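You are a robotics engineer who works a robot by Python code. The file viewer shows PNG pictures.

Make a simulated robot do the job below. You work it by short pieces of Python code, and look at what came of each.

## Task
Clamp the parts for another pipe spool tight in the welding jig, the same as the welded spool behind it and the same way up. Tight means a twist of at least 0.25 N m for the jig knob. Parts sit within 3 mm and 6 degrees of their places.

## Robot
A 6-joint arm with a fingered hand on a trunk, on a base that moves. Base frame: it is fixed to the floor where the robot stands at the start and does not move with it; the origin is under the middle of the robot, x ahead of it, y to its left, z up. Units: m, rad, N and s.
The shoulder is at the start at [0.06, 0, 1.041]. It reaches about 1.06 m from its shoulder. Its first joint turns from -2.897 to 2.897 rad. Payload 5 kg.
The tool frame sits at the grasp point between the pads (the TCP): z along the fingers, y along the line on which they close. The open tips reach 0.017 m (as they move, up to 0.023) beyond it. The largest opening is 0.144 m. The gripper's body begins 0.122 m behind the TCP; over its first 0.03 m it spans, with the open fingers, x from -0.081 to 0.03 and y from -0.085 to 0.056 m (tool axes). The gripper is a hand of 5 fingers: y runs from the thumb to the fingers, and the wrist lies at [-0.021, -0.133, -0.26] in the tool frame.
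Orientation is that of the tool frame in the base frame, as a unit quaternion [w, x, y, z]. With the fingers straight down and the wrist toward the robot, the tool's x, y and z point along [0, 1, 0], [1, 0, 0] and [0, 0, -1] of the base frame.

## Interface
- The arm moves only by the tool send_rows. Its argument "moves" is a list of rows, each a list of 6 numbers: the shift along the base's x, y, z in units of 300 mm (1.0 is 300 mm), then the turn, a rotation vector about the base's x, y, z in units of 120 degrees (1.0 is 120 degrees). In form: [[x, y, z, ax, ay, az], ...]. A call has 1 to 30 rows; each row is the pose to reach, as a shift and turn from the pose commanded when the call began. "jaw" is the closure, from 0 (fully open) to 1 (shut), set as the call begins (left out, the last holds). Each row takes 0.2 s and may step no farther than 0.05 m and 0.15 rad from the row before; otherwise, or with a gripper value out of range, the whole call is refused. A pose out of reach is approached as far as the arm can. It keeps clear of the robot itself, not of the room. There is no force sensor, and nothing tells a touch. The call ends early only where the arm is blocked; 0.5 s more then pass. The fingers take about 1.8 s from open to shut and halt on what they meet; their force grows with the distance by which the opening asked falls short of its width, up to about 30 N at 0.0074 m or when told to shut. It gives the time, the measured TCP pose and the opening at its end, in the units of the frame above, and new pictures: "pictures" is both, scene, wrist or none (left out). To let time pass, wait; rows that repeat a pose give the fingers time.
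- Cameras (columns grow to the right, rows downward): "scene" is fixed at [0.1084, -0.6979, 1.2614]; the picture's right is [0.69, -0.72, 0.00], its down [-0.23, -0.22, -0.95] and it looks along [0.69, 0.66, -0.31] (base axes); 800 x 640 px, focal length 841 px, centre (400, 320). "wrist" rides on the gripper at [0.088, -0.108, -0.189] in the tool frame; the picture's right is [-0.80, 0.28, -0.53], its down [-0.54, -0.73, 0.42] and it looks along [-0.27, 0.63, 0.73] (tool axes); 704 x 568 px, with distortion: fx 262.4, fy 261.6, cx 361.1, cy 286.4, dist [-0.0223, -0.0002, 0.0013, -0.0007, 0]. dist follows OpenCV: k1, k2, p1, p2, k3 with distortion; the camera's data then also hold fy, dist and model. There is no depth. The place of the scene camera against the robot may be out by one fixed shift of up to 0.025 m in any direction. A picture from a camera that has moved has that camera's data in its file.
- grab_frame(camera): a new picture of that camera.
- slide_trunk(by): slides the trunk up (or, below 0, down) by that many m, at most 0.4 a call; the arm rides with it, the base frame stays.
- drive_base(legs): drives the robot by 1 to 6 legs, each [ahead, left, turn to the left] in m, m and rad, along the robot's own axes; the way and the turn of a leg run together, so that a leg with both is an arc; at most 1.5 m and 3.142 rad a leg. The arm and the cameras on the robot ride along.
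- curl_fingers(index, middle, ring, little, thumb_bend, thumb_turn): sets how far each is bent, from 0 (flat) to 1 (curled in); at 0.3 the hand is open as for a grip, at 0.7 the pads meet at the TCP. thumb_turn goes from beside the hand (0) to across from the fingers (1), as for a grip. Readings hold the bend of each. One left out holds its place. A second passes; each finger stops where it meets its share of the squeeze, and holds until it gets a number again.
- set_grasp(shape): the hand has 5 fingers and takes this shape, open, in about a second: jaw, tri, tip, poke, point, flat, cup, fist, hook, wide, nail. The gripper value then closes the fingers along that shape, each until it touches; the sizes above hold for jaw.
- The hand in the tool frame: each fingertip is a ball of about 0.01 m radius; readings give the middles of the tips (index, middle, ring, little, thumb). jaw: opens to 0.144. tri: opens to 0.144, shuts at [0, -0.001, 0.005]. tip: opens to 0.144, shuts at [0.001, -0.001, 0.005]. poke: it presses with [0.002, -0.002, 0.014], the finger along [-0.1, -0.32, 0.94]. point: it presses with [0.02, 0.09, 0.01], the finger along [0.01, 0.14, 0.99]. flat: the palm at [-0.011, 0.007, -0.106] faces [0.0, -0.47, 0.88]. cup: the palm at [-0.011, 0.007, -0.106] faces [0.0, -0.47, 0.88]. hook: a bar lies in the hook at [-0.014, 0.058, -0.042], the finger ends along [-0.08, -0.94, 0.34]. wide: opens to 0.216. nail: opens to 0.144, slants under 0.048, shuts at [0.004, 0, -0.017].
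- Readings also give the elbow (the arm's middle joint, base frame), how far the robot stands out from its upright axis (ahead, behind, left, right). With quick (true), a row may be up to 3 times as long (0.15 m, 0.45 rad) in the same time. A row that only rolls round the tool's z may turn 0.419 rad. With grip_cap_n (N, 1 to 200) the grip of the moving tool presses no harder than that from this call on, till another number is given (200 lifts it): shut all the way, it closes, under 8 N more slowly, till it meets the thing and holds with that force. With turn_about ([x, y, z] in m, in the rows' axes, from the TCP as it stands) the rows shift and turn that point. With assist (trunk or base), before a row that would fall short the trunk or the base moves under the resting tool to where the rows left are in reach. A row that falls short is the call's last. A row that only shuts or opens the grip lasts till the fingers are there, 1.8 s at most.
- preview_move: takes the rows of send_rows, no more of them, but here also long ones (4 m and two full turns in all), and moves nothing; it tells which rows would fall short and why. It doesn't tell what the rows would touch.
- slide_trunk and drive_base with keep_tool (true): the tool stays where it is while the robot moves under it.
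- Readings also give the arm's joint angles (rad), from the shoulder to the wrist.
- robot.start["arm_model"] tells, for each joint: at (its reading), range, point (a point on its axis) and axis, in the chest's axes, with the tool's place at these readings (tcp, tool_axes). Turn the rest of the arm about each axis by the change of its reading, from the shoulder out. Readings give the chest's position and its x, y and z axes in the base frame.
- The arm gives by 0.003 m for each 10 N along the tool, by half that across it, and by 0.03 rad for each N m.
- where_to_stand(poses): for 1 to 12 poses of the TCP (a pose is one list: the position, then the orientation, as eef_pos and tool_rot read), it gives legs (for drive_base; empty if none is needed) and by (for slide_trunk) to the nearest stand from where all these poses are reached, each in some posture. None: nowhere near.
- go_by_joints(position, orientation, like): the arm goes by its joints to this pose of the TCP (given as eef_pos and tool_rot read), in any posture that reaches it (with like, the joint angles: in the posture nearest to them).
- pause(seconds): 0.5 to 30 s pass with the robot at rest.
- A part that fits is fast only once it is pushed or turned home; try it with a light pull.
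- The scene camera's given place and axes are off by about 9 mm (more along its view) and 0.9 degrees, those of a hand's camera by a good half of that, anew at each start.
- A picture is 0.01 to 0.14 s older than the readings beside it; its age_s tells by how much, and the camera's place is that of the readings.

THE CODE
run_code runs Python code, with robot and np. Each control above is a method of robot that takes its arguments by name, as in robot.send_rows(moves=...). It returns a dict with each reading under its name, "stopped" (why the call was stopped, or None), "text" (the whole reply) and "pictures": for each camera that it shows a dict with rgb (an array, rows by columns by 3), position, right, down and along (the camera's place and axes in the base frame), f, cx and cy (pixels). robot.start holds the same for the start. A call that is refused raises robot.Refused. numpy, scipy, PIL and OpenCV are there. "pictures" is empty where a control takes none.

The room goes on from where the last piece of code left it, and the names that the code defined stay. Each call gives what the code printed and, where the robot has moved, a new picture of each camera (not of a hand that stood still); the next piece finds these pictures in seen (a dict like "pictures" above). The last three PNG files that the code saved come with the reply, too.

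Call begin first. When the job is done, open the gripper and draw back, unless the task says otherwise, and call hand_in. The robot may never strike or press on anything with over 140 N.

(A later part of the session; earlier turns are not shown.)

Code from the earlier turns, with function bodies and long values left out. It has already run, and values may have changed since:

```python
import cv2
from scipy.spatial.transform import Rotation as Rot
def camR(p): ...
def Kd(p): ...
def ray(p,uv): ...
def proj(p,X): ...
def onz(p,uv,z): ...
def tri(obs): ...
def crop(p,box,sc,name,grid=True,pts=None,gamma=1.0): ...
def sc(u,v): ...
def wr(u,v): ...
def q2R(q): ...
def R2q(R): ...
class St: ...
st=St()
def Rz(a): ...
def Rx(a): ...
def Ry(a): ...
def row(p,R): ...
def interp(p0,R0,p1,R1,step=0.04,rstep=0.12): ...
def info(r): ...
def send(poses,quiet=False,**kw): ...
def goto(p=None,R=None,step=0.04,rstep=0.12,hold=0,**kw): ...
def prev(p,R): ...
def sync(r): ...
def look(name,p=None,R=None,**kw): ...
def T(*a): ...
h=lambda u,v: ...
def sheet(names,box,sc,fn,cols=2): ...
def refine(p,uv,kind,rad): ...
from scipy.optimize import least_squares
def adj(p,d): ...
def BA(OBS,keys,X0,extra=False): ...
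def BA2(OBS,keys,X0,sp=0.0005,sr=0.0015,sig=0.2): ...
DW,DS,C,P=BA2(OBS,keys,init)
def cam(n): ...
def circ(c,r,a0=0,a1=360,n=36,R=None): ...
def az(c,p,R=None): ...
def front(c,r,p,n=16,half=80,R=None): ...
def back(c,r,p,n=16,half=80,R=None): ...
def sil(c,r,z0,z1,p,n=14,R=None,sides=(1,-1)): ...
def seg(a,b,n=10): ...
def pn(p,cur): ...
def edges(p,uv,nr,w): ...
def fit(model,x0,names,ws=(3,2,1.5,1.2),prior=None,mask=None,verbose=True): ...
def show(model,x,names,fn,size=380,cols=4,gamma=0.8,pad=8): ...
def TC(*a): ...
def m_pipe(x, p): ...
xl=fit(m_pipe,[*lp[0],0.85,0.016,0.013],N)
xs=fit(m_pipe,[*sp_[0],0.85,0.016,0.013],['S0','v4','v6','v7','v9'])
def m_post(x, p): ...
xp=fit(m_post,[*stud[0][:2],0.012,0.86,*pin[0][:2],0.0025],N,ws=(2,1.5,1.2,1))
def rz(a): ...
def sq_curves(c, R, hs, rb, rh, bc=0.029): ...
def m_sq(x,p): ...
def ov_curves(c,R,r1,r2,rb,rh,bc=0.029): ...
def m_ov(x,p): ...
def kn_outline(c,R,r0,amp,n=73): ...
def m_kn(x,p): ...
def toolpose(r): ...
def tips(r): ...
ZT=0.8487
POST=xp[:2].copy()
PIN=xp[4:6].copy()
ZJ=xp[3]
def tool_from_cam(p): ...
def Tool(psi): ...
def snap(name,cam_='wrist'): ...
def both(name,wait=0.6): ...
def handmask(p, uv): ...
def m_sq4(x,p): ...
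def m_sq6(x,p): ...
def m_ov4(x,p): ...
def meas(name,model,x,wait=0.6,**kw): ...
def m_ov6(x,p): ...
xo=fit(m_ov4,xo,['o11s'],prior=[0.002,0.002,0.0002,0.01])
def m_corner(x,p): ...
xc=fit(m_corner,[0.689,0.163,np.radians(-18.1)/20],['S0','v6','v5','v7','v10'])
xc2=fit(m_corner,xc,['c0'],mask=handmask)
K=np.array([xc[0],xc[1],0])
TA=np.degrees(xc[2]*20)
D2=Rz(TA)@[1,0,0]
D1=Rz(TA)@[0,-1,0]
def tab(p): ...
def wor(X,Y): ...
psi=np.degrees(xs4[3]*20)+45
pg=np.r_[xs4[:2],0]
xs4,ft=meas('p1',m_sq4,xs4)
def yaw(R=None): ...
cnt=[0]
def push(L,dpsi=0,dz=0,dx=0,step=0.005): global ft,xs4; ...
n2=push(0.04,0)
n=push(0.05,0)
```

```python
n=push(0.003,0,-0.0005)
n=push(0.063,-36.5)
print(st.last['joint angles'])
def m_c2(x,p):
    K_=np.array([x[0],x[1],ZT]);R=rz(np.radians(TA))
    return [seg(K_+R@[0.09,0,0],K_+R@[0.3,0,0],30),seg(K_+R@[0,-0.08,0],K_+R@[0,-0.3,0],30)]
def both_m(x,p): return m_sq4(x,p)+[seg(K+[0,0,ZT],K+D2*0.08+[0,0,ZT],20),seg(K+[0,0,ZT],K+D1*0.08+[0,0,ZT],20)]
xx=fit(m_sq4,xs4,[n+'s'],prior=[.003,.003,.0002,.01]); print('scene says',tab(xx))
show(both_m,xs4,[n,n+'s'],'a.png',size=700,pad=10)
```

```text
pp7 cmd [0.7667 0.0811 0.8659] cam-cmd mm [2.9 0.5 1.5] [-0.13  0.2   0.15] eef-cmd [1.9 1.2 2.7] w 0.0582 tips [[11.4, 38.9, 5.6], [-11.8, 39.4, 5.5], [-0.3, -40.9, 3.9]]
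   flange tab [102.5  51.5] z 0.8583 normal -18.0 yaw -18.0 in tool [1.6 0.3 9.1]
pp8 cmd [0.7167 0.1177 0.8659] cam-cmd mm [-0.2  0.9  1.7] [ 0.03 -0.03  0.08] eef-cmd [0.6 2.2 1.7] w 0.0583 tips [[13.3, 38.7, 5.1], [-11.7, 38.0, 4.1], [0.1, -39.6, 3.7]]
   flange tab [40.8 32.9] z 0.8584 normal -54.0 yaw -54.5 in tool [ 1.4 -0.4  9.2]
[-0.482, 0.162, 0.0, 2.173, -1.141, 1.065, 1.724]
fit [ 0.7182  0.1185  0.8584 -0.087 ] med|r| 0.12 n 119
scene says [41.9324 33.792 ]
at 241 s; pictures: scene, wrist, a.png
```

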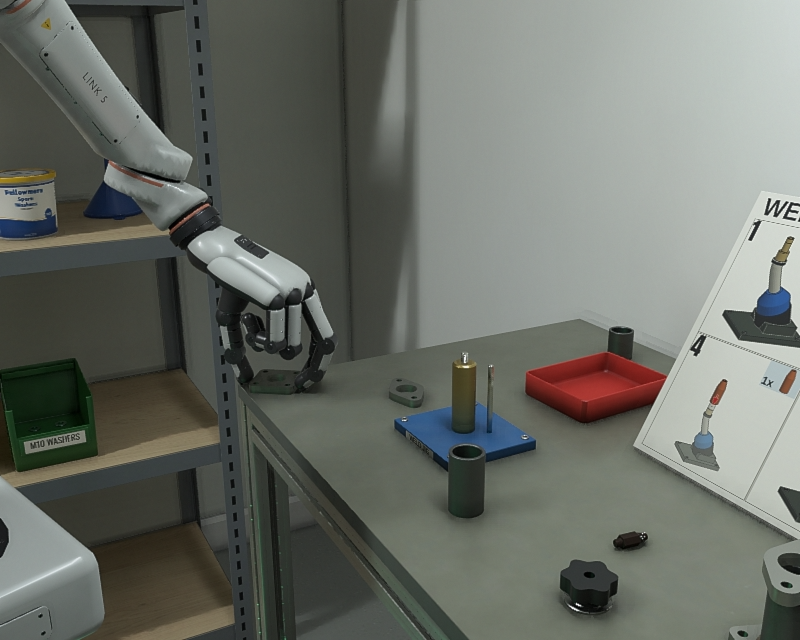

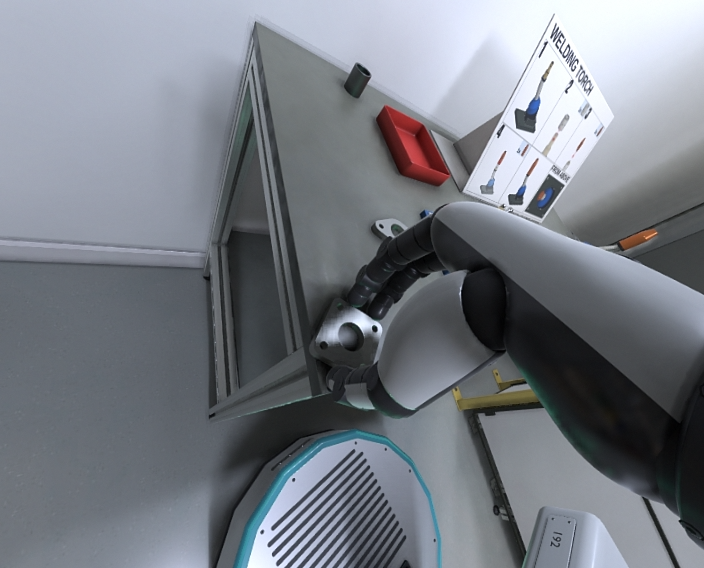

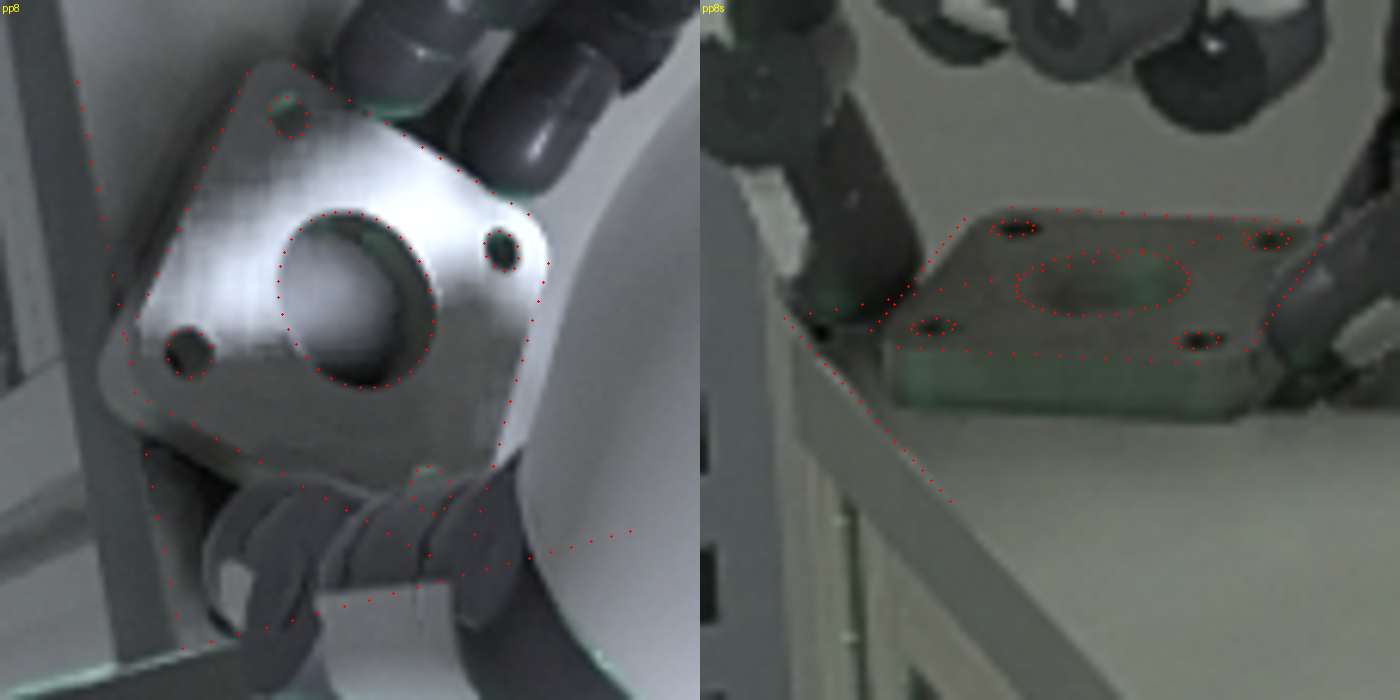

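```python
n=push(0.018,0,step=0.003)
xx=fit(m_sq4,xs4,[n+'s'],prior=[.003,.003,.0002,.01]); print('scene says',tab(xx))
n=push(0.010,0,step=0.002,dx=-0.001)
xx=fit(m_sq4,xs4,[n+'s'],prior=[.003,.003,.0002,.01]); print('scene says',tab(xx))
show(both_m,xs4,[n,n+'s'],'a.png',size=700,pad=10)
```

```text
pp9 cmd [0.7063 0.1324 0.8659] cam-cmd mm [-0.5 -0.5  1.1] [-0.04 -0.2   0.16] eef-cmd [1.9 2.6 1.5] w 0.0563 tips [[11.5, 39.5, 5.5], [-10.9, 39.8, 5.2], [0.1, -39.6, 3.7]]
   flange tab [26.8 24. ] z 0.8579 normal -54.7 yaw -54.5 in tool [1.2 0.2 9.1]
fit [ 0.7091  0.1341  0.8579 -0.0873] med|r| 0.16 n 122
scene says [28.4504 21.8253]
pp10 cmd [0.6996 0.14   0.8659] cam-cmd mm [1.1 0.9 1.7] [-0.06 -0.06  0.07] eef-cmd [1.7 2.9 2.2] w 0.0564 tips [[11.5, 39.5, 5.5], [-10.9, 39.8, 5.2], [0.1, -39.6, 3.7]]
   flange tab [19.7 16.5] z 0.8579 normal -55.2 yaw -54.5 in tool [1.9 0.2 9.8]
fit [ 0.7032  0.1423  0.8578 -0.0875] med|r| 0.13 n 126
scene says [20.3551 15.813 ]
at 245 s; pictures: scene, wrist, a.png
```

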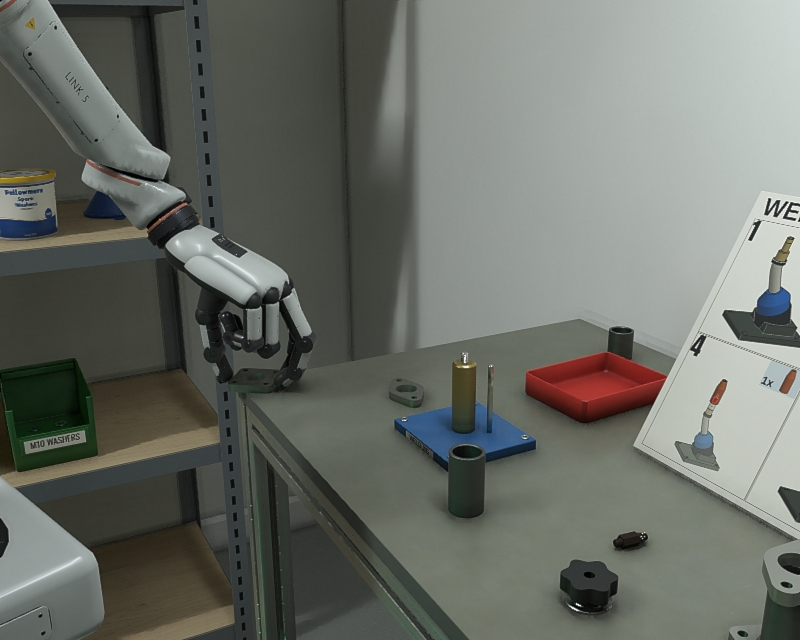

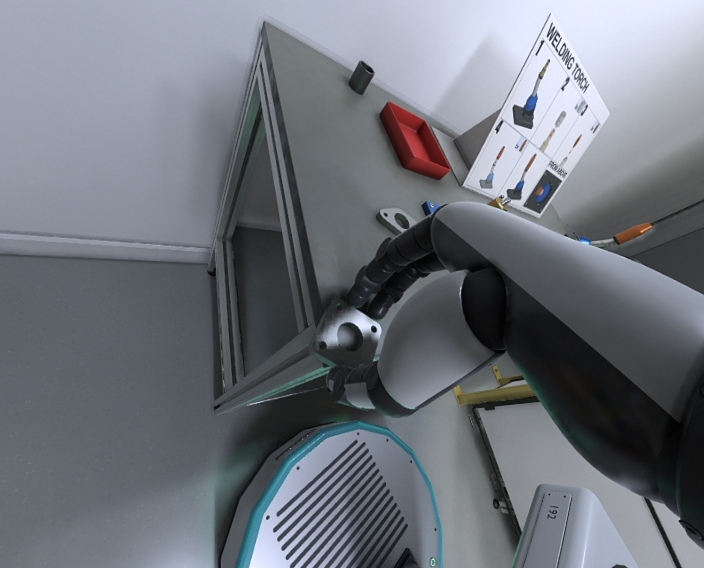

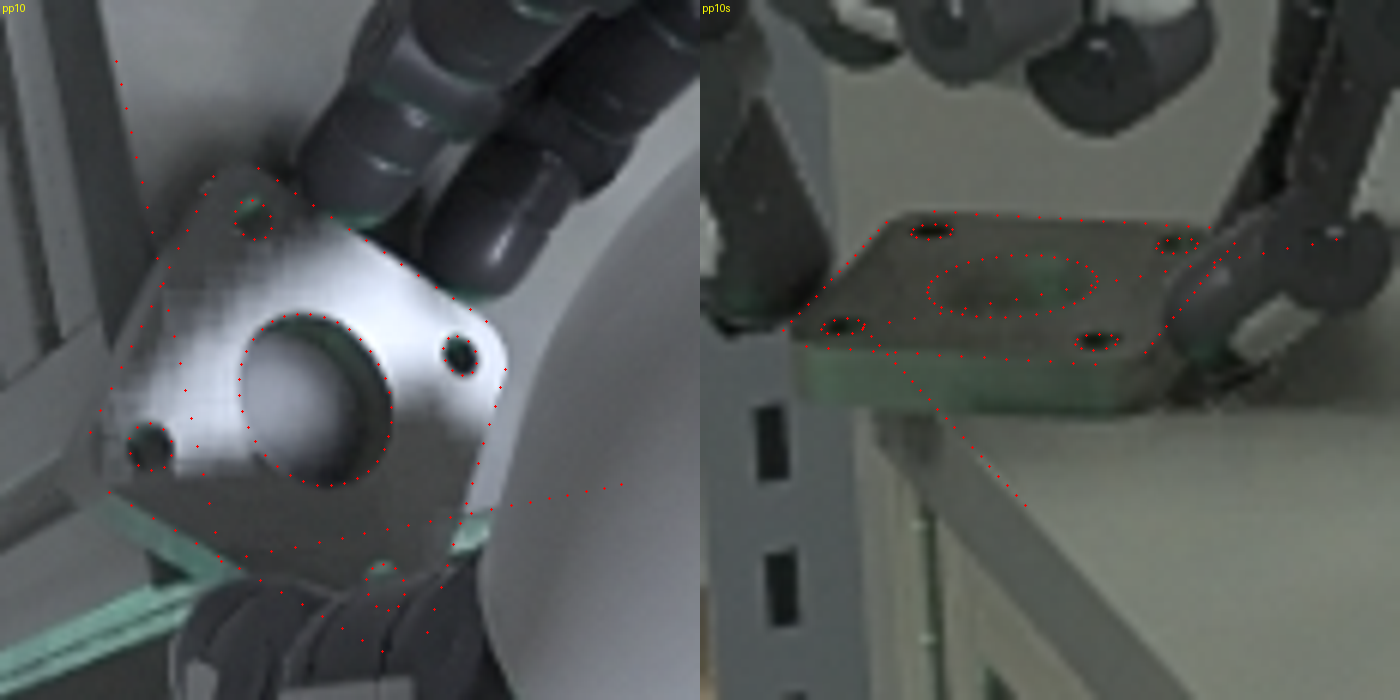

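```python
n=push(0.0035,0,step=0.002,dx=-0.0005)
xx=fit(m_sq4,xs4,[n+'s'],prior=[.003,.003,.0002,.01]); print('scene says',tab(xx))
goto(jaw=0.48,hold=4,quiet=True)
goto(st.p+[0,0,0.04],step=0.01,quiet=True)
psi=np.degrees(xs4[3]*20)+45+90
goto(np.r_[xs4[:2]-[0.001,0.001],0.905],Tool(psi),quiet=True)
xs4,ft=meas('g0',m_sq4,xs4); print(tab(xs4),st.last['joint angles'])
xx=fit(m_sq4,xs4,['g0s'],prior=[.003,.003,.0002,.01]); print('scene says',tab(xx))
show(both_m,xs4,['g0','g0s'],'a.png',size=700,pad=10)
```

```text
pp11 cmd [0.6972 0.1425 0.8659] cam-cmd mm [0.6 0.6 0.3] [-0.05 -0.09  0.11] eef-cmd [0.1 1.7 1.6] w 0.0569 tips [[11.5, 39.5, 5.5], [-10.9, 39.8, 5.2], [0.1, -39.6, 3.7]]
   flange tab [16.5 15.4] z 0.8569 normal -54.5 yaw -54.5 in tool [2.  0.5 9.3]
fit [ 0.7019  0.1466  0.8569 -0.0876] med|r| 0.13 n 129
scene says [17.7912 12.1325]
g0 cmd [0.6987 0.1429 0.905 ] cam-cmd mm [0.3 1.7 1.1] [-0.21  0.01  0.05] eef-cmd [0.8 1.8 2.2] w 0.0745 tips [[11.6, 46.9, 5.4], [-12.0, 47.5, 5.7], [-0.1, -49.4, 3.9]]
   part [0.7009 0.1438 0.8576] ang [-99.7] in tool mm [-1.6  1.2 48.5]
[17.6652 15.0741] [-0.086, -0.079, 0.0, 2.332, 0.677, 0.506, -1.328]
fit [ 0.701   0.145   0.8576 -0.0871] med|r| 0.1 n 118
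scene says [17.374  13.9421]
at 253 s; pictures: scene, wrist, a.png
```

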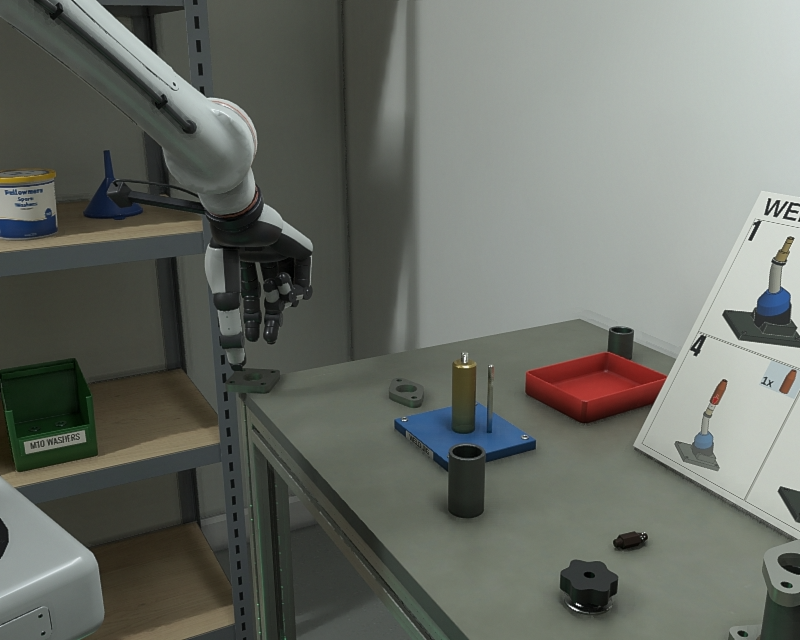

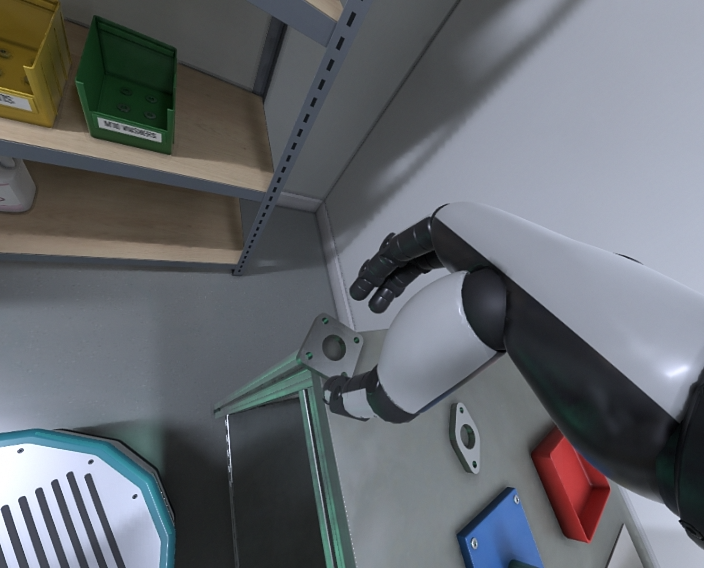

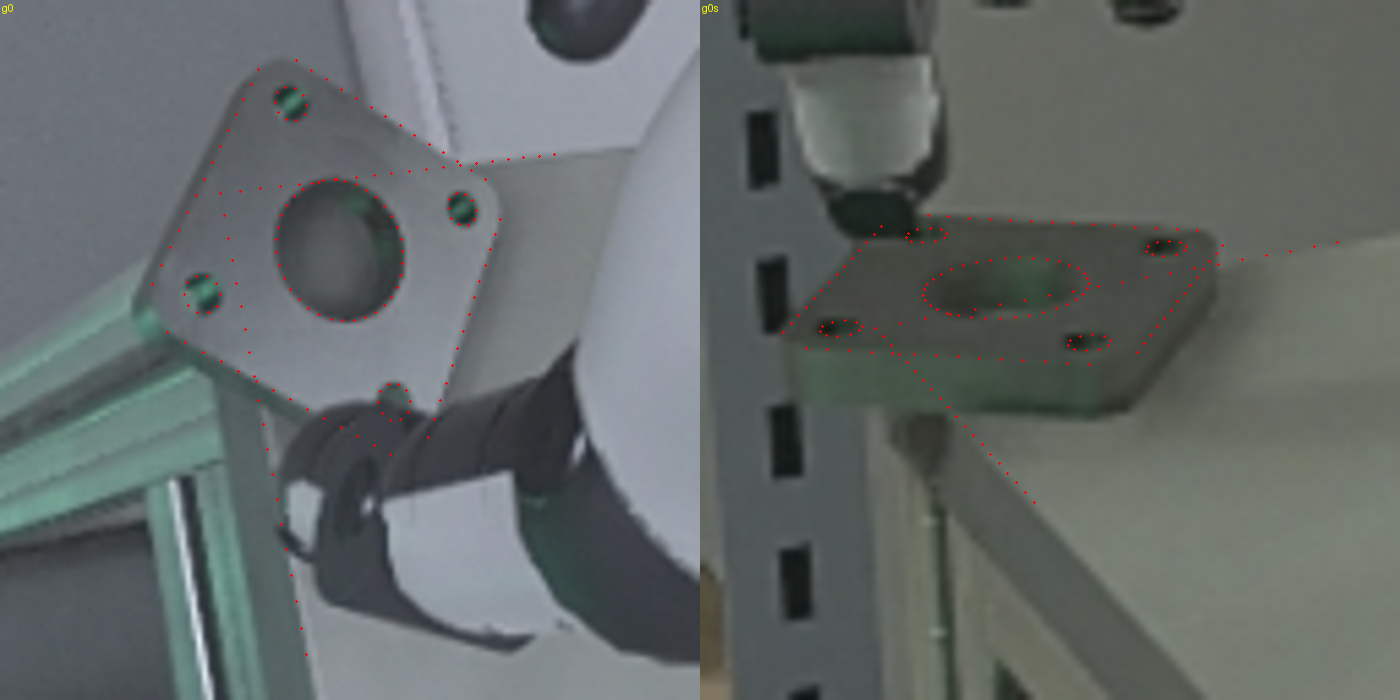

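```python
goto(st.p+st.R@[ft[0]+0.001,ft[1]+0.0005,0.028],step=0.008,quiet=True)
xs4,ft=meas('g1',m_sq4,xs4)
goto(st.p+st.R@[ft[0]+0.001,ft[1]+0.0005,ft[2]-0.0025],step=0.004,quiet=True)
xs4,ft=meas('g2',m_sq4,xs4); print(tab(xs4))
print('tips tab',[tab(q).round(1) for q in tips(st.last)[[0,1,4]]],tips(st.last)[[0,1,4],2]-ZT)
show(both_m,xs4,['g2','g2s'],'a.png',size=700,pad=14)
```

```text
g1 cmd [0.7004 0.1434 0.877 ] cam-cmd mm [1.5 0.6 1.6] [-0.22  0.02  0.12] eef-cmd [ 1.7 -0.1  0.7] w 0.0745 tips [[11.6, 46.9, 5.4], [-12.0, 47.5, 5.7], [-0.1, -49.4, 3.9]]
   part [0.7014 0.1439 0.8587] ang [-99.6] in tool mm [ 0.3 -0.4 19.9]
g2 cmd [0.6998 0.1445 0.8596] cam-cmd mm [-0.6  1.5  2.8] [-0.14 -0.03  0.06] eef-cmd [0.4 2.5 2.3] w 0.0745 tips [[11.6, 46.9, 5.4], [-12.0, 47.5, 5.7], [-0.1, -49.4, 3.9]]
   part [0.7001 0.1438 0.86  ] ang [-99.5] in tool mm [-2.3 -0.5  2.4]
[16.8701 15.3206]
tips tab [array([ 34.6, -32.3]), array([ 53.9, -18.7]), array([-13.3,  52. ])] [0.0077 0.0075 0.0093]
at 257 s; pictures: scene, wrist, a.png
```

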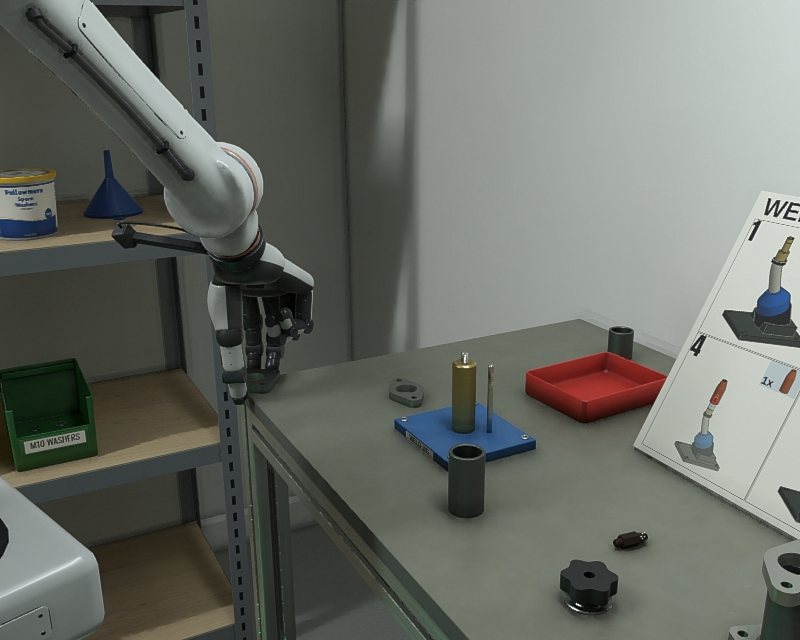

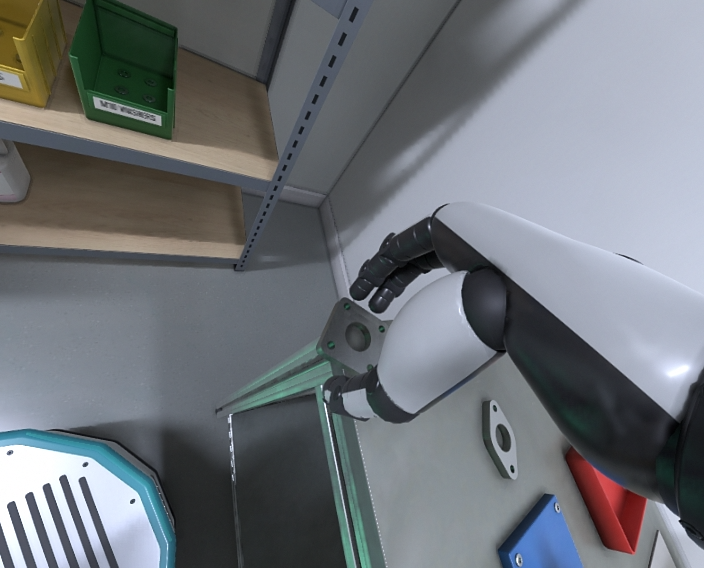

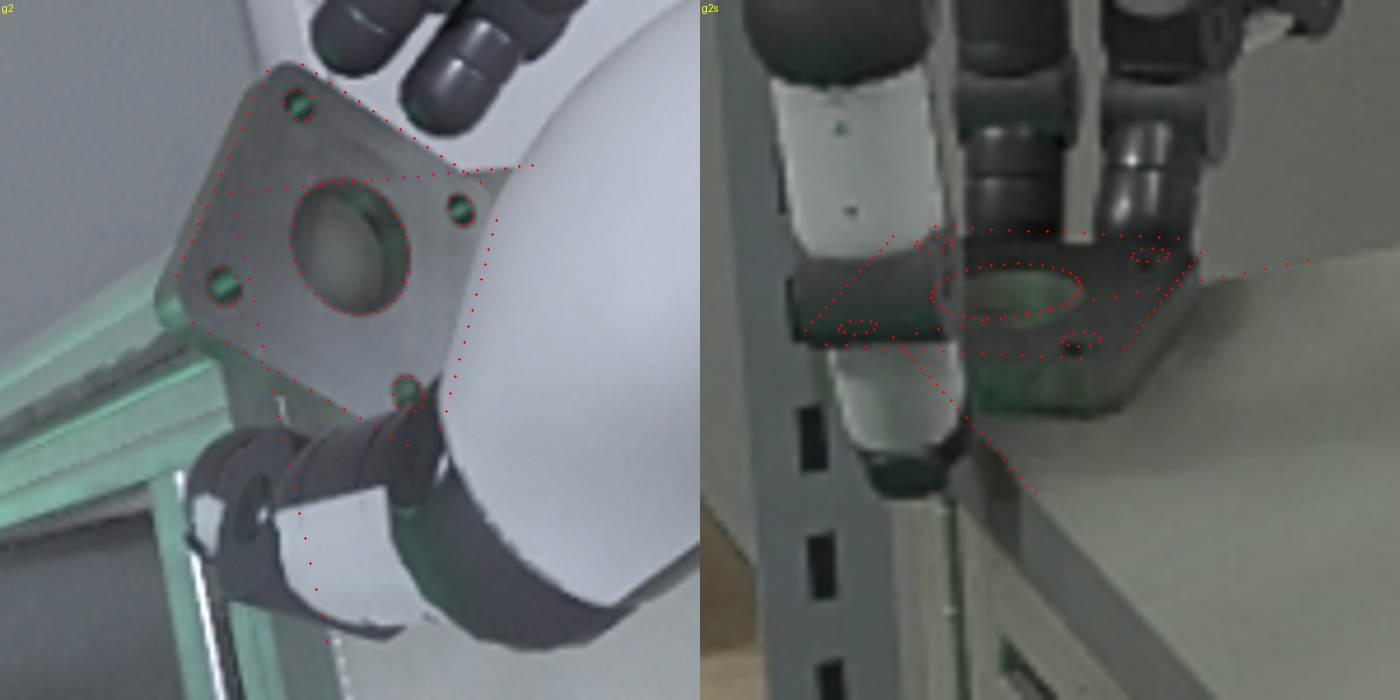

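```python
goto(st.p+st.R@[-0.0005,0,0.001],quiet=True)
goto(jaw=0.58,hold=4,quiet=True)
xs4,ft=meas('g3',m_sq4,xs4); print(tab(xs4))
goto(jaw=1.0,grip_cap_n=18,hold=5,quiet=True)
xs4,ft=meas('g4',m_sq4,xs4); print(tab(xs4))
print('tips tab',[tab(q).round(1) for q in tips(st.last)[[0,1,4]]],tips(st.last)[[0,1,4],2]-ZT)
show(both_m,xs4,['g4','g4s'],'a.png',size=700,pad=14)
```

```text
g3 cmd [0.7001 0.1441 0.8586] cam-cmd mm [0.3 0.8 1.5] [-0.21  0.    0.1 ] eef-cmd [0.5 1.  2.8] w 0.0614 tips [[11.6, 40.0, 5.9], [-11.6, 41.2, 4.6], [-0.5, -42.3, 4.2]]
   part [0.7009 0.1435 0.858 ] ang [-99.6] in tool mm [-1.4 -0.4  2.1]
[17.7125 15.3761]
g4 cmd [0.7001 0.1441 0.8586] cam-cmd mm [0.  0.9 1.3] [-0.2   0.03  0.15] eef-cmd [0.2 1.2 2.5] w 0.0525 tips [[12.7, 36.5, 5.9], [-12.8, 36.4, 5.8], [-0.2, -38.0, 5.2]]
   part [0.7002 0.1431 0.8581] ang [-99.1] in tool mm [-1.6 -1.   1.8]
[17.2199 15.9468]
tips tab [array([ 28.2, -23. ]), array([48.6, -7.7]), array([-5.8, 44.5])] [0.0064 0.0066 0.0072]
at 262 s; pictures: scene, wrist, a.png
```

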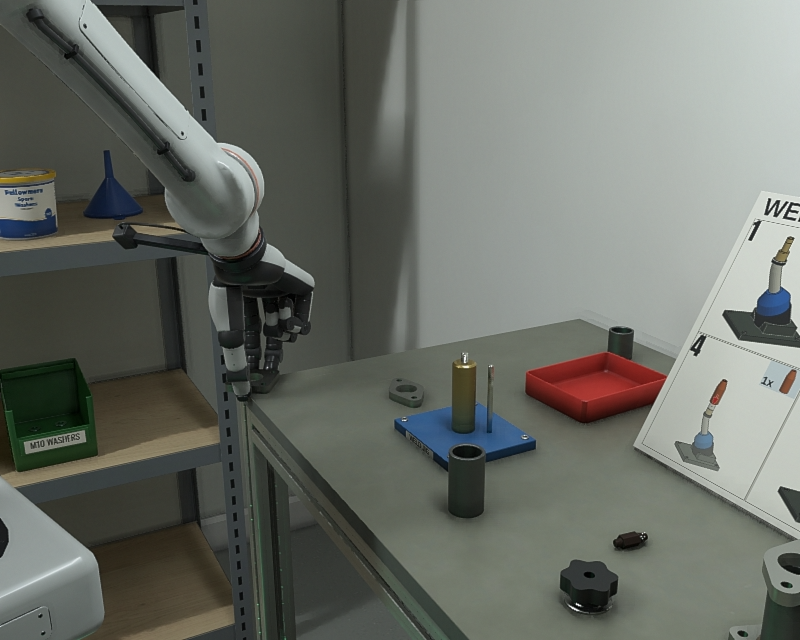

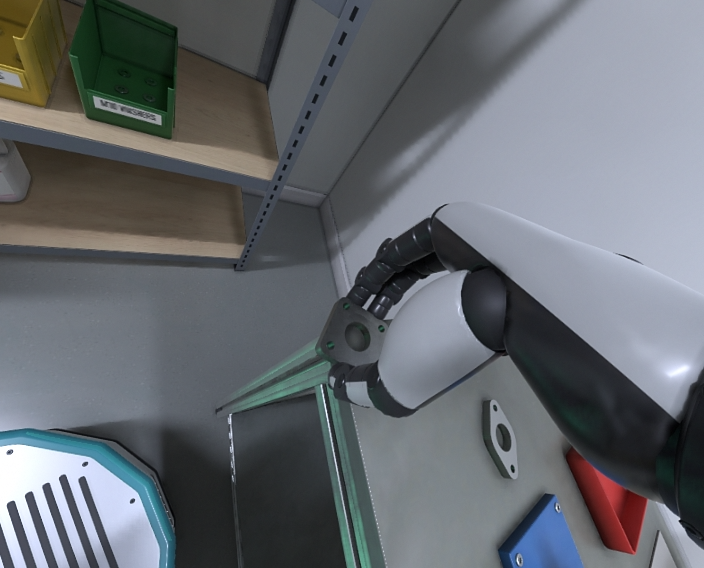

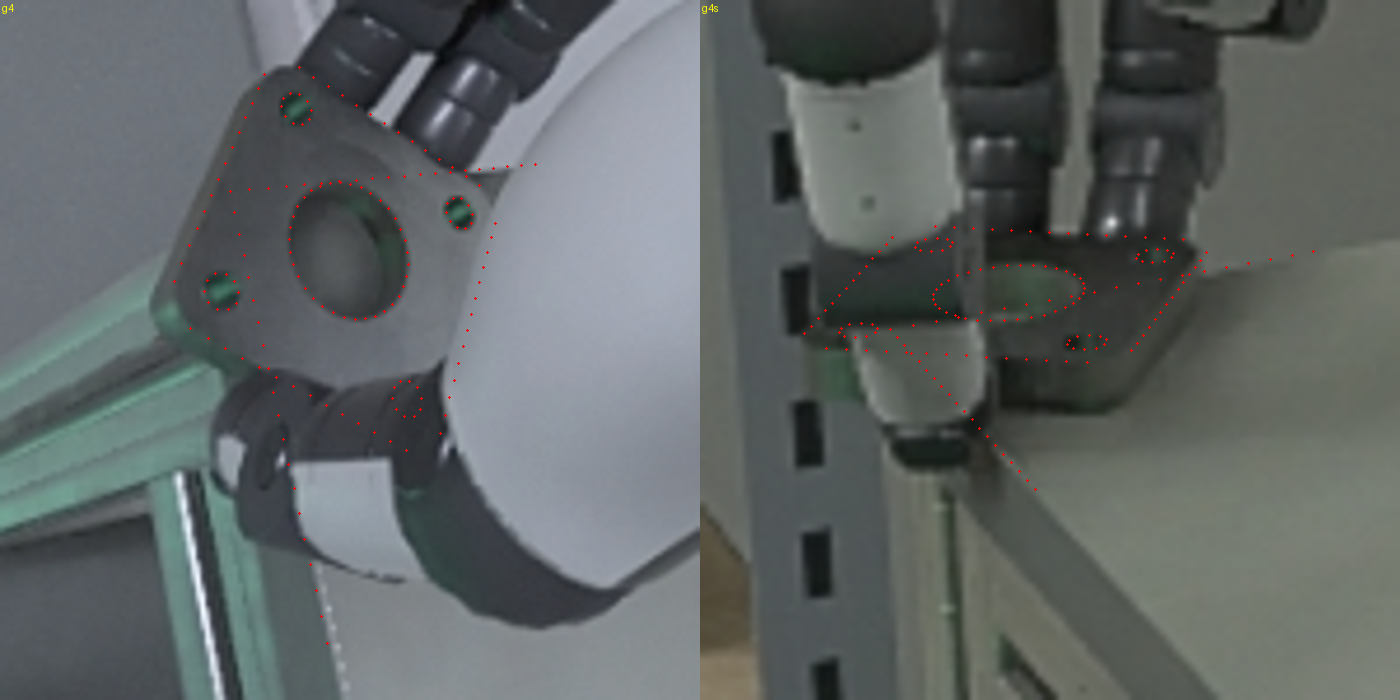

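```python
goto(st.p+[0,0,0.005],step=0.0015,quiet=True)
x6=np.r_[xs4+[0,0,0.003,0],0,0]
x6,ft=meas('g5',m_sq6,x6,ws=(4,3,2,1.5,1))
x6,ft=meas('g6',m_sq6,x6,wait=3)
show(m_sq6,x6,['g6','g6s'],'a.png',size=700,pad=14)
```

```text
g5 cmd [0.7001 0.1441 0.8636] cam-cmd mm [0.4 1.1 1.8] [-0.16  0.02  0.04] eef-cmd [0.9 2.7 2.5] w 0.0524 tips [[12.7, 36.5, 5.9], [-12.8, 36.4, 5.8], [-0.2, -38.0, 5.2]]
   part [0.7004 0.1433 0.8635] ang [-99.3  -0.1  -0.3] in tool mm [-1.5 -1.1  1.9]
g6 cmd [0.7001 0.1441 0.8636] cam-cmd mm [0.4 1.1 1.8] [-0.16  0.02  0.04] eef-cmd [0.9 2.7 2.5] w 0.0524 tips [[12.7, 36.5, 5.9], [-12.8, 36.4, 5.8], [-0.2, -38.0, 5.2]]
   part [0.7003 0.1433 0.8636] ang [-99.3  -0.2  -0.2] in tool mm [-1.5 -1.1  1.8]
at 267 s; pictures: scene, wrist, a.png
```

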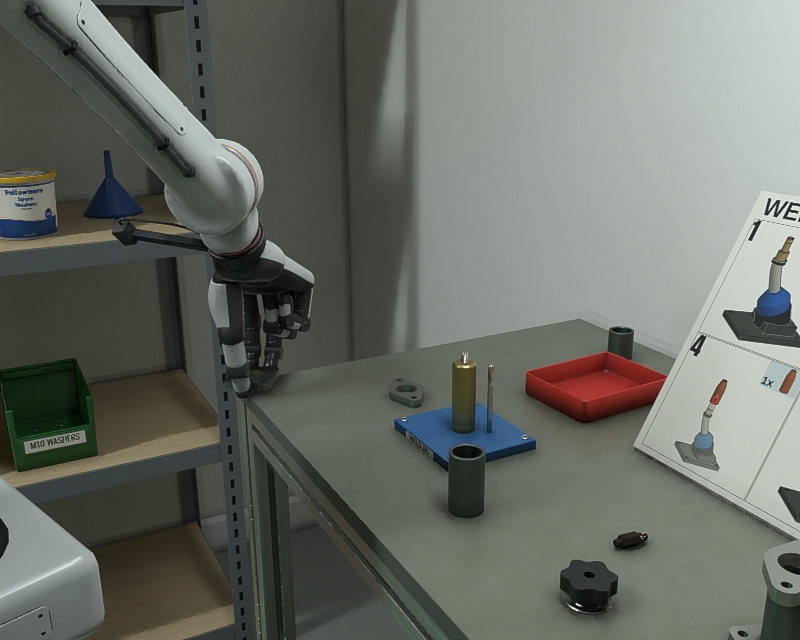

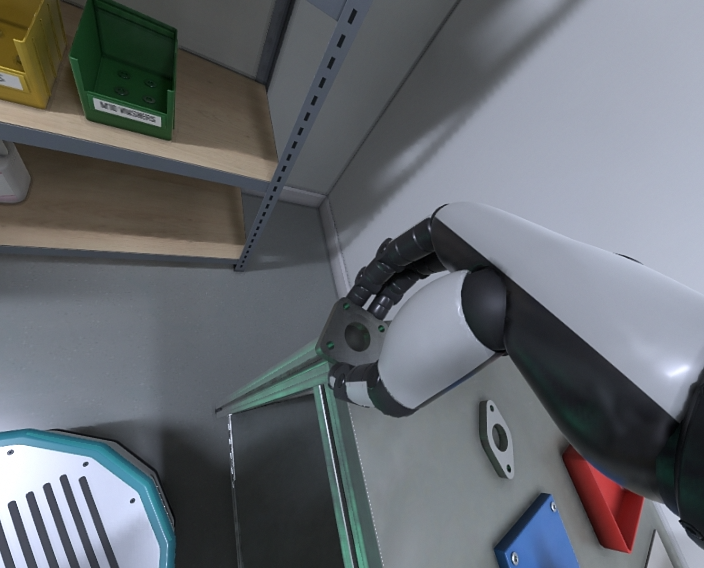

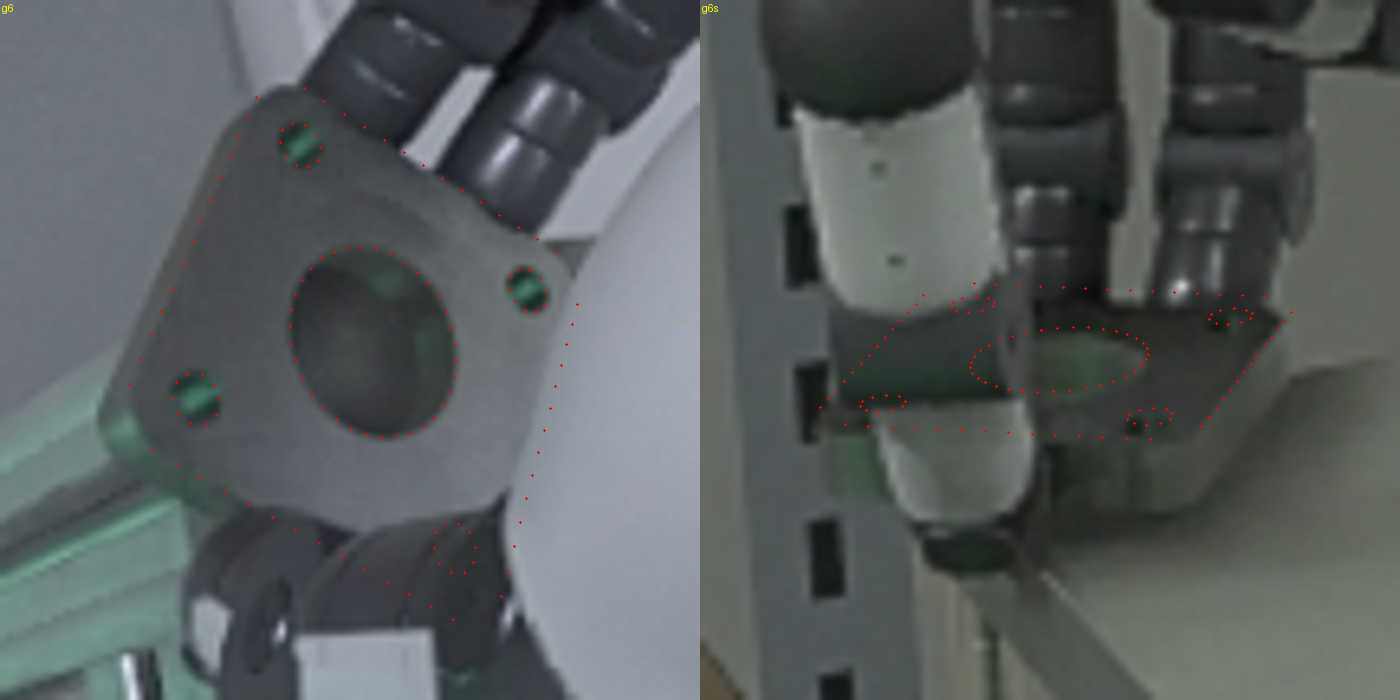

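```python
def inhand(x6,t,R):
    Rp=Rot.from_rotvec([x6[4]*20,x6[5]*20,0]).as_matrix()@rz(x6[3]*20)
    return R.T@(x6[:3]-t),R.T@Rp
def to6(c,Rp):
    n=Rp[:,2]; ax=np.cross([0,0,1],n); s_=np.linalg.norm(ax); rv=ax/s_*np.arcsin(s_) if s_>1e-9 else np.zeros(3)
    Rr=Rot.from_rotvec(rv).as_matrix().T@Rp
    return np.r_[c,np.arctan2(Rr[1,0],Rr[0,0])/20,rv[0]/20,rv[1]/20]
t,R=tool_from_cam(cam('g6')); IHp,IHR=inhand(x6,t,R)
goto(st.p+[0,0,0.015],step=0.005,quiet=True)
goto(wor(60,70)+[0,0,0.89],step=0.012,quiet=True)
goto(wor(70,90)+[0,0,0.99],Tool(10),step=0.02,quiet=True)
PINA=np.degrees(np.arctan2(*(PIN-POST)[::-1]))
Rg=Tool(PINA+45)
goto(np.r_[POST,0.99]-Rg@[IHp[0],IHp[1],0],Rg,step=0.02,quiet=True)
goto(st.p+[0,0,-0.018],step=0.006,quiet=True)
t,R=both('j0')
x6=fit(m_sq6,to6(t+R@IHp,R@IHR),['j0'],mask=handmask); print(x6[:3],np.degrees(x6[3:]*20),inhand(x6,t,R)[0]*1000)
# jig plate model from the earlier views
def m_plate(x,p):
    R=rz(x[2]*20);c=np.array([x[0],x[1],x[5]]); cs=[c+R@[sx*x[3],sy*x[4],0] for sx,sy in((1,1),(-1,1),(-1,-1),(1,-1))]
    return [seg(cs[i]*.95+cs[(i+1)%4]*.05,cs[i]*.05+cs[(i+1)%4]*.95,16) for i in range(4)]
xpl=fit(m_plate,[*POST,np.radians(-18.2)/20,0.055,0.06,ZJ],['S0','v3','v4','v7','v8','v9'],ws=(3,2,1.5,1)); print(np.degrees(xpl[2]*20))
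def m_jig(x=None,p=None):
    return m_plate(xpl,p)+m_post(xp,p)
show(lambda x,p:m_sq6(x,p)+m_jig(None,p),x6,['j0','j0s'],'a.png',size=700,pad=6)
show(m_plate,xpl,['S0','v3','v4','v7','v8','v9'],'b.png',cols=3)
```

```text
j0 cmd [ 0.7658 -0.1538  0.972 ] cam-cmd mm [1.3 0.  4.4] [0.06 0.26 0.25] eef-cmd [2.1 0.6 3.6] w 0.0511 tips [[12.7, 36.5, 5.9], [-13.0, 35.7, 6.0], [-1.4, -37.0, 3.8]]
fit [ 0.7657 -0.155   0.9741 -0.1337  0.0005  0.0004] med|r| 0.14 n 82
[ 0.7657 -0.155   0.9741] [-153.2172    0.5527    0.5064] [-1.6289 -0.956   2.3295]
fit [ 0.7644 -0.1549 -0.0157  0.0545  0.0597  0.8599] med|r| 0.22 n 364
-17.988053110070876
at 276 s; pictures: scene, wrist, a.png, b.png
```

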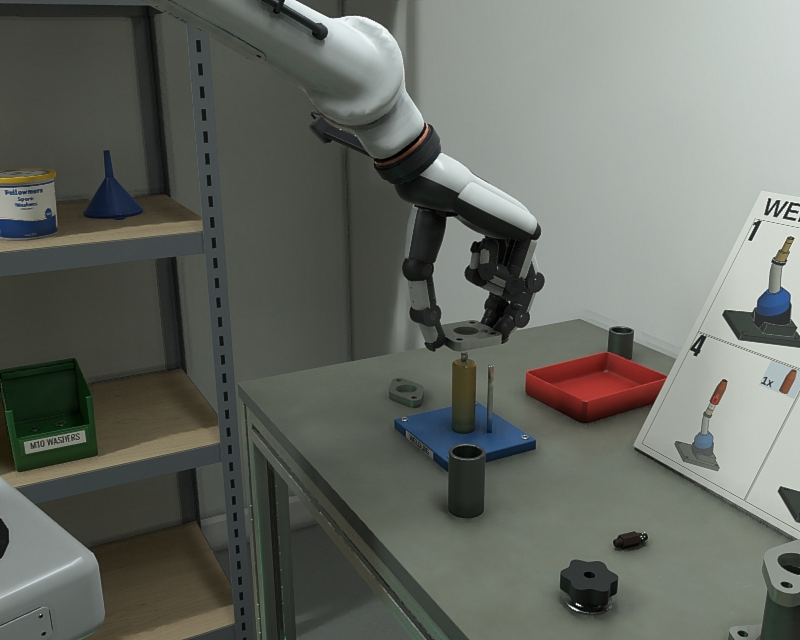

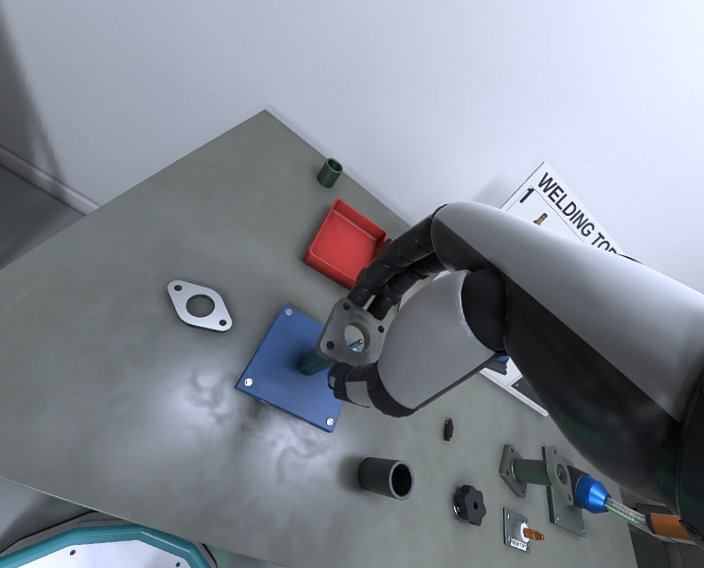

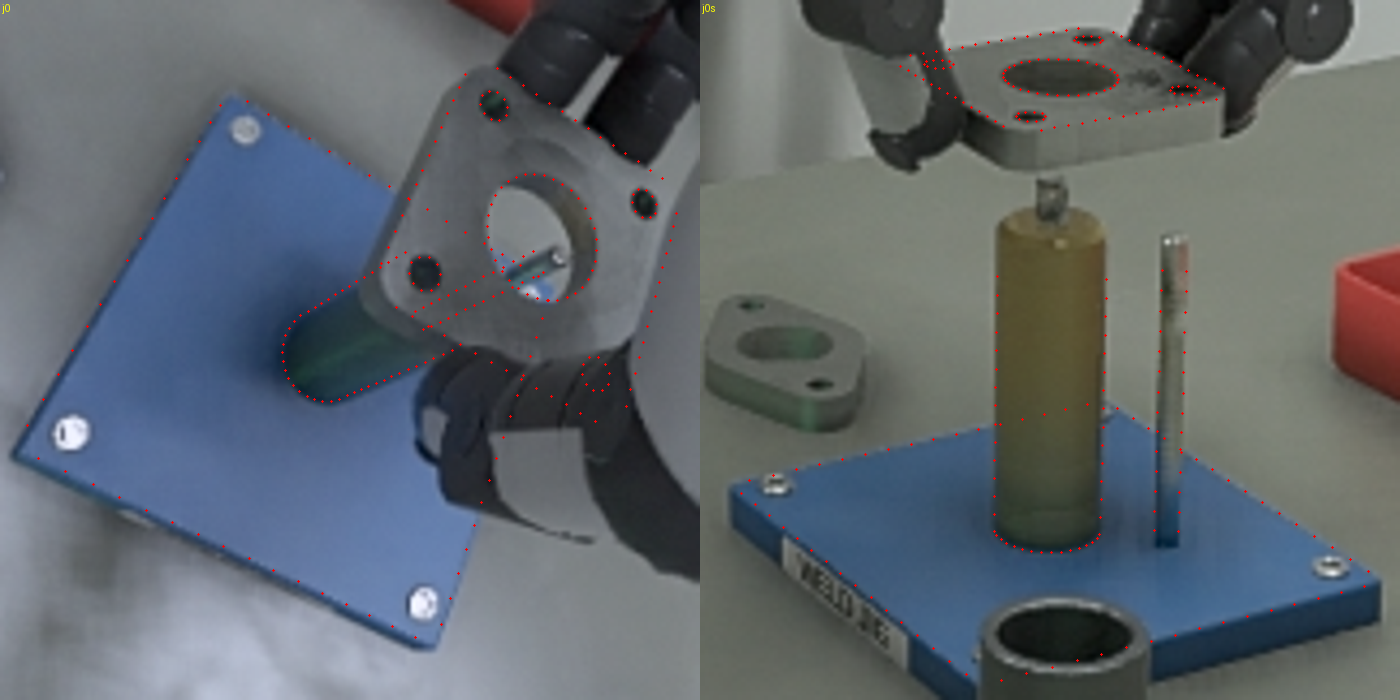

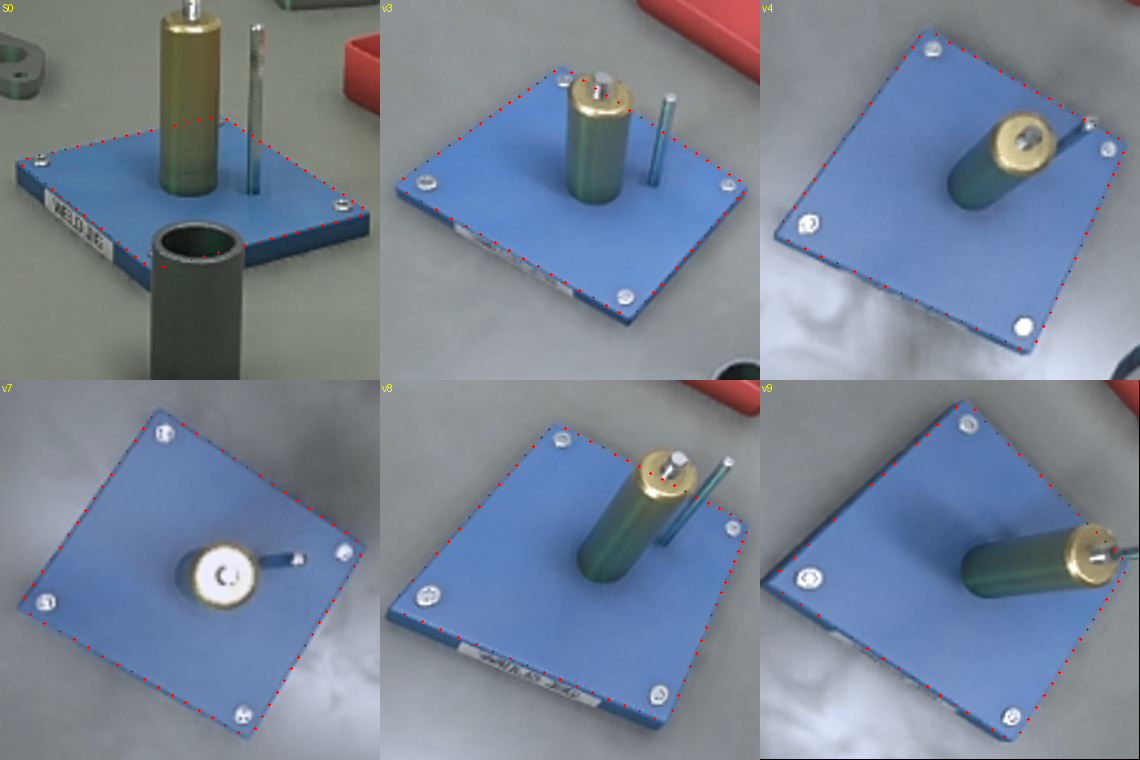

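```python
PINA=-63.1
def localize(name,occl=None,pts=('bFL','bFR','bBL','bBR','knob','mT1','mT2','mB1'),extra=None,verbose=False,post=True):
    C.pop(name,None); p0=cam(name); d=np.zeros(6)
    def vis(uv):
        m=handmask(p0,uv)
        if occl is not None:
            hull=cv2.convexHull(proj(p0,occl).astype(np.float32))
            m=m*np.array([cv2.pointPolygonTest(hull,(float(u),float(v)),True)<-3 for u,v in uv])
        return m
    PO=[]
    for k in pts:
        X=P[k]; dep=(X-p0['position'])@p0['along']
        if dep<0.05: continue
        uv=proj(p0,X)
        if not vis(uv[None])[0]: continue
        q=refine(p0,uv,'bolt' if k[0]=='b' else 'hole',(0.0045 if k[0]=='b' else 0.0035)*p0['f']/dep)
        if q is not None and np.all(np.isfinite(q)) and np.abs(q-uv).max()<3: PO.append((k,X,q))
    curves=m_plate(xpl,p0)+(sil([*POST,0],xp[2],0.864,0.925,p0)+[front([*POST,xp[3]],xp[2],p0)] if post else [])+(extra(p0) if extra else [])
    XX=np.concatenate(curves)
    for w in (2.5,1.5,1.2):
        p=adj(p0,d); l=[pn(p,c) for c in curves]; uv=np.concatenate([a for a,_ in l]); nr=np.concatenate([b for _,b in l])
        e,wt=edges(p,uv,nr,w); wt=wt*vis(uv)
        def res(y):
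            q=adj(p0,y); o=[((proj(q,XX)-e)*nr).sum(1)*wt*0.6]
            o+=[(proj(q,X)-uv_)*2 for _,X,uv_ in PO]
            return np.r_[np.concatenate(o),y[:3]/0.0012*0.35,y[3:]/0.0015*0.35]
        d=least_squares(res,d,loss='cauchy',f_scale=0.5,x_scale=0.001).x
    C[name]=adj(p0,d)
    if verbose: print('   loc',(d[:3]*1000).round(2),np.degrees(d[3:]).round(2),[(k,(proj(C[name],X)-q).round(1).tolist()) for k,X,q in PO])
    return C[name]
def hull_of(model,x,depth=0.01):
    X=np.concatenate(model(x,None)); return np.r_[X,X-[0,0,depth]]
def scene_mask_sq(p,uv):
    return handmask(p,uv)
def jmeas(name,model,pts=None,extra=None,hole0=0,wait=0.6,post=True,sym=90):
    global IHp,IHR
    t,R=both(name,wait)
    x=to6(t+R@IHp,R@IHR)
    kw={} if pts is None else dict(pts=pts)
    localize(name,hull_of(model,x),extra=extra,verbose=True,post=post,**kw)
    t,R=tool_from_cam(cam(name)); x=to6(t+R@IHp,R@IHR)
    xw=fit(model,x,[name],mask=handmask,verbose=False)
    x=fit(model,xw,[name,name+'s'],mask=handmask,verbose=False,ws=(1.5,1.2,1))
    for lab,y in (('wrist',xw),('both ',x)):
        da=(np.degrees(y[3]*20)-PINA+sym/2)%sym-sym/2
        print('   %s off post mm'%lab,((y[:2]-POST)*1000).round(2),'top z %.4f'%y[2],'dang %.2f'%da,'tilt',np.degrees(y[4:]*20).round(2))
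    IHp,IHR=inhand(xw,t,R); print('   in hand',(IHp*1000).round(2))
    return x,da
pipes=lambda p:m_pipe(xl,p)+m_pipe(xs,p)
x6,da=jmeas('j1',m_sq6,extra=pipes,wait=0)
```

```text
j1 cmd [ 0.7658 -0.1538  0.972 ] cam-cmd mm [1.3 0.  4.4] [0.06 0.26 0.25] eef-cmd [2.1 0.6 3.6] w 0.0511 tips [[12.7, 36.5, 5.9], [-13.0, 35.7, 6.0], [-1.4, -37.0, 3.8]]
   loc [-0.69 -0.61 -0.18] [0.08 0.02 0.02] [('bFL', [0.1, 0.0]), ('bFR', [0.1, -0.1]), ('bBL', [0.1, 0.1]), ('knob', [0.0, -0.1])]
   wrist off post mm [2.12 0.7 ] top z 0.9744 dang -0.07 tilt [0.58 0.45]
   both  off post mm [2.19 0.53] top z 0.9739 dang -0.19 tilt [0.39 0.22]
   in hand [-1.6  -1.01  2.24]
at 276 s; pictures: none, as the robot has not moved
```

```python
def correct(x,da,ztop,gain=1.0,rot=True,step=0.004):
    d=np.r_[(POST-x[:2])*gain,0]
    Rn=st.R
    if rot:
        Rc=Rz(-da)@Rot.from_rotvec([-x[4]*20,-x[5]*20,0]).as_matrix()
        Rn=Rc@st.R; d=d+st.R@IHp-Rn@IHp
    goto(st.p+d,Rn,quiet=True)
    goto(st.p+[0,0,ztop-x[2]],step=step,quiet=True)
correct(x6,da,0.953)
x6,da=jmeas('j2',m_sq6,extra=pipes)
show(lambda x,p:m_sq6(x,p)+m_post(xp,p),x6,['j2','j2s'],'a.png',size=700,pad=6)
```

```text
j2 cmd [ 0.7636 -0.1543  0.9511] cam-cmd mm [-0.   0.8  2.4] [0.1  0.09 0.01] eef-cmd [-0.6  1.6  2. ] w 0.0507 tips [[12.7, 36.5, 5.9], [-11.9, 36.1, 6.3], [0.5, -37.7, 3.7]]
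   loc [-0.37 -0.8   0.24] [ 0.03  0.01 -0.07] [('bFL', [0.3, -0.0]), ('bBL', [0.0, 0.2]), ('knob', [0.0, -0.3])]
   wrist off post mm [-1.3   0.39] top z 0.9512 dang 0.29 tilt [ 0.12 -0.2 ]
   both  off post mm [-1.3  0.3] top z 0.9509 dang 0.24 tilt [ 0.3  -0.38]
   in hand [-1.74 -1.06  2.42]
at 279 s; pictures: scene, wrist, a.png
```

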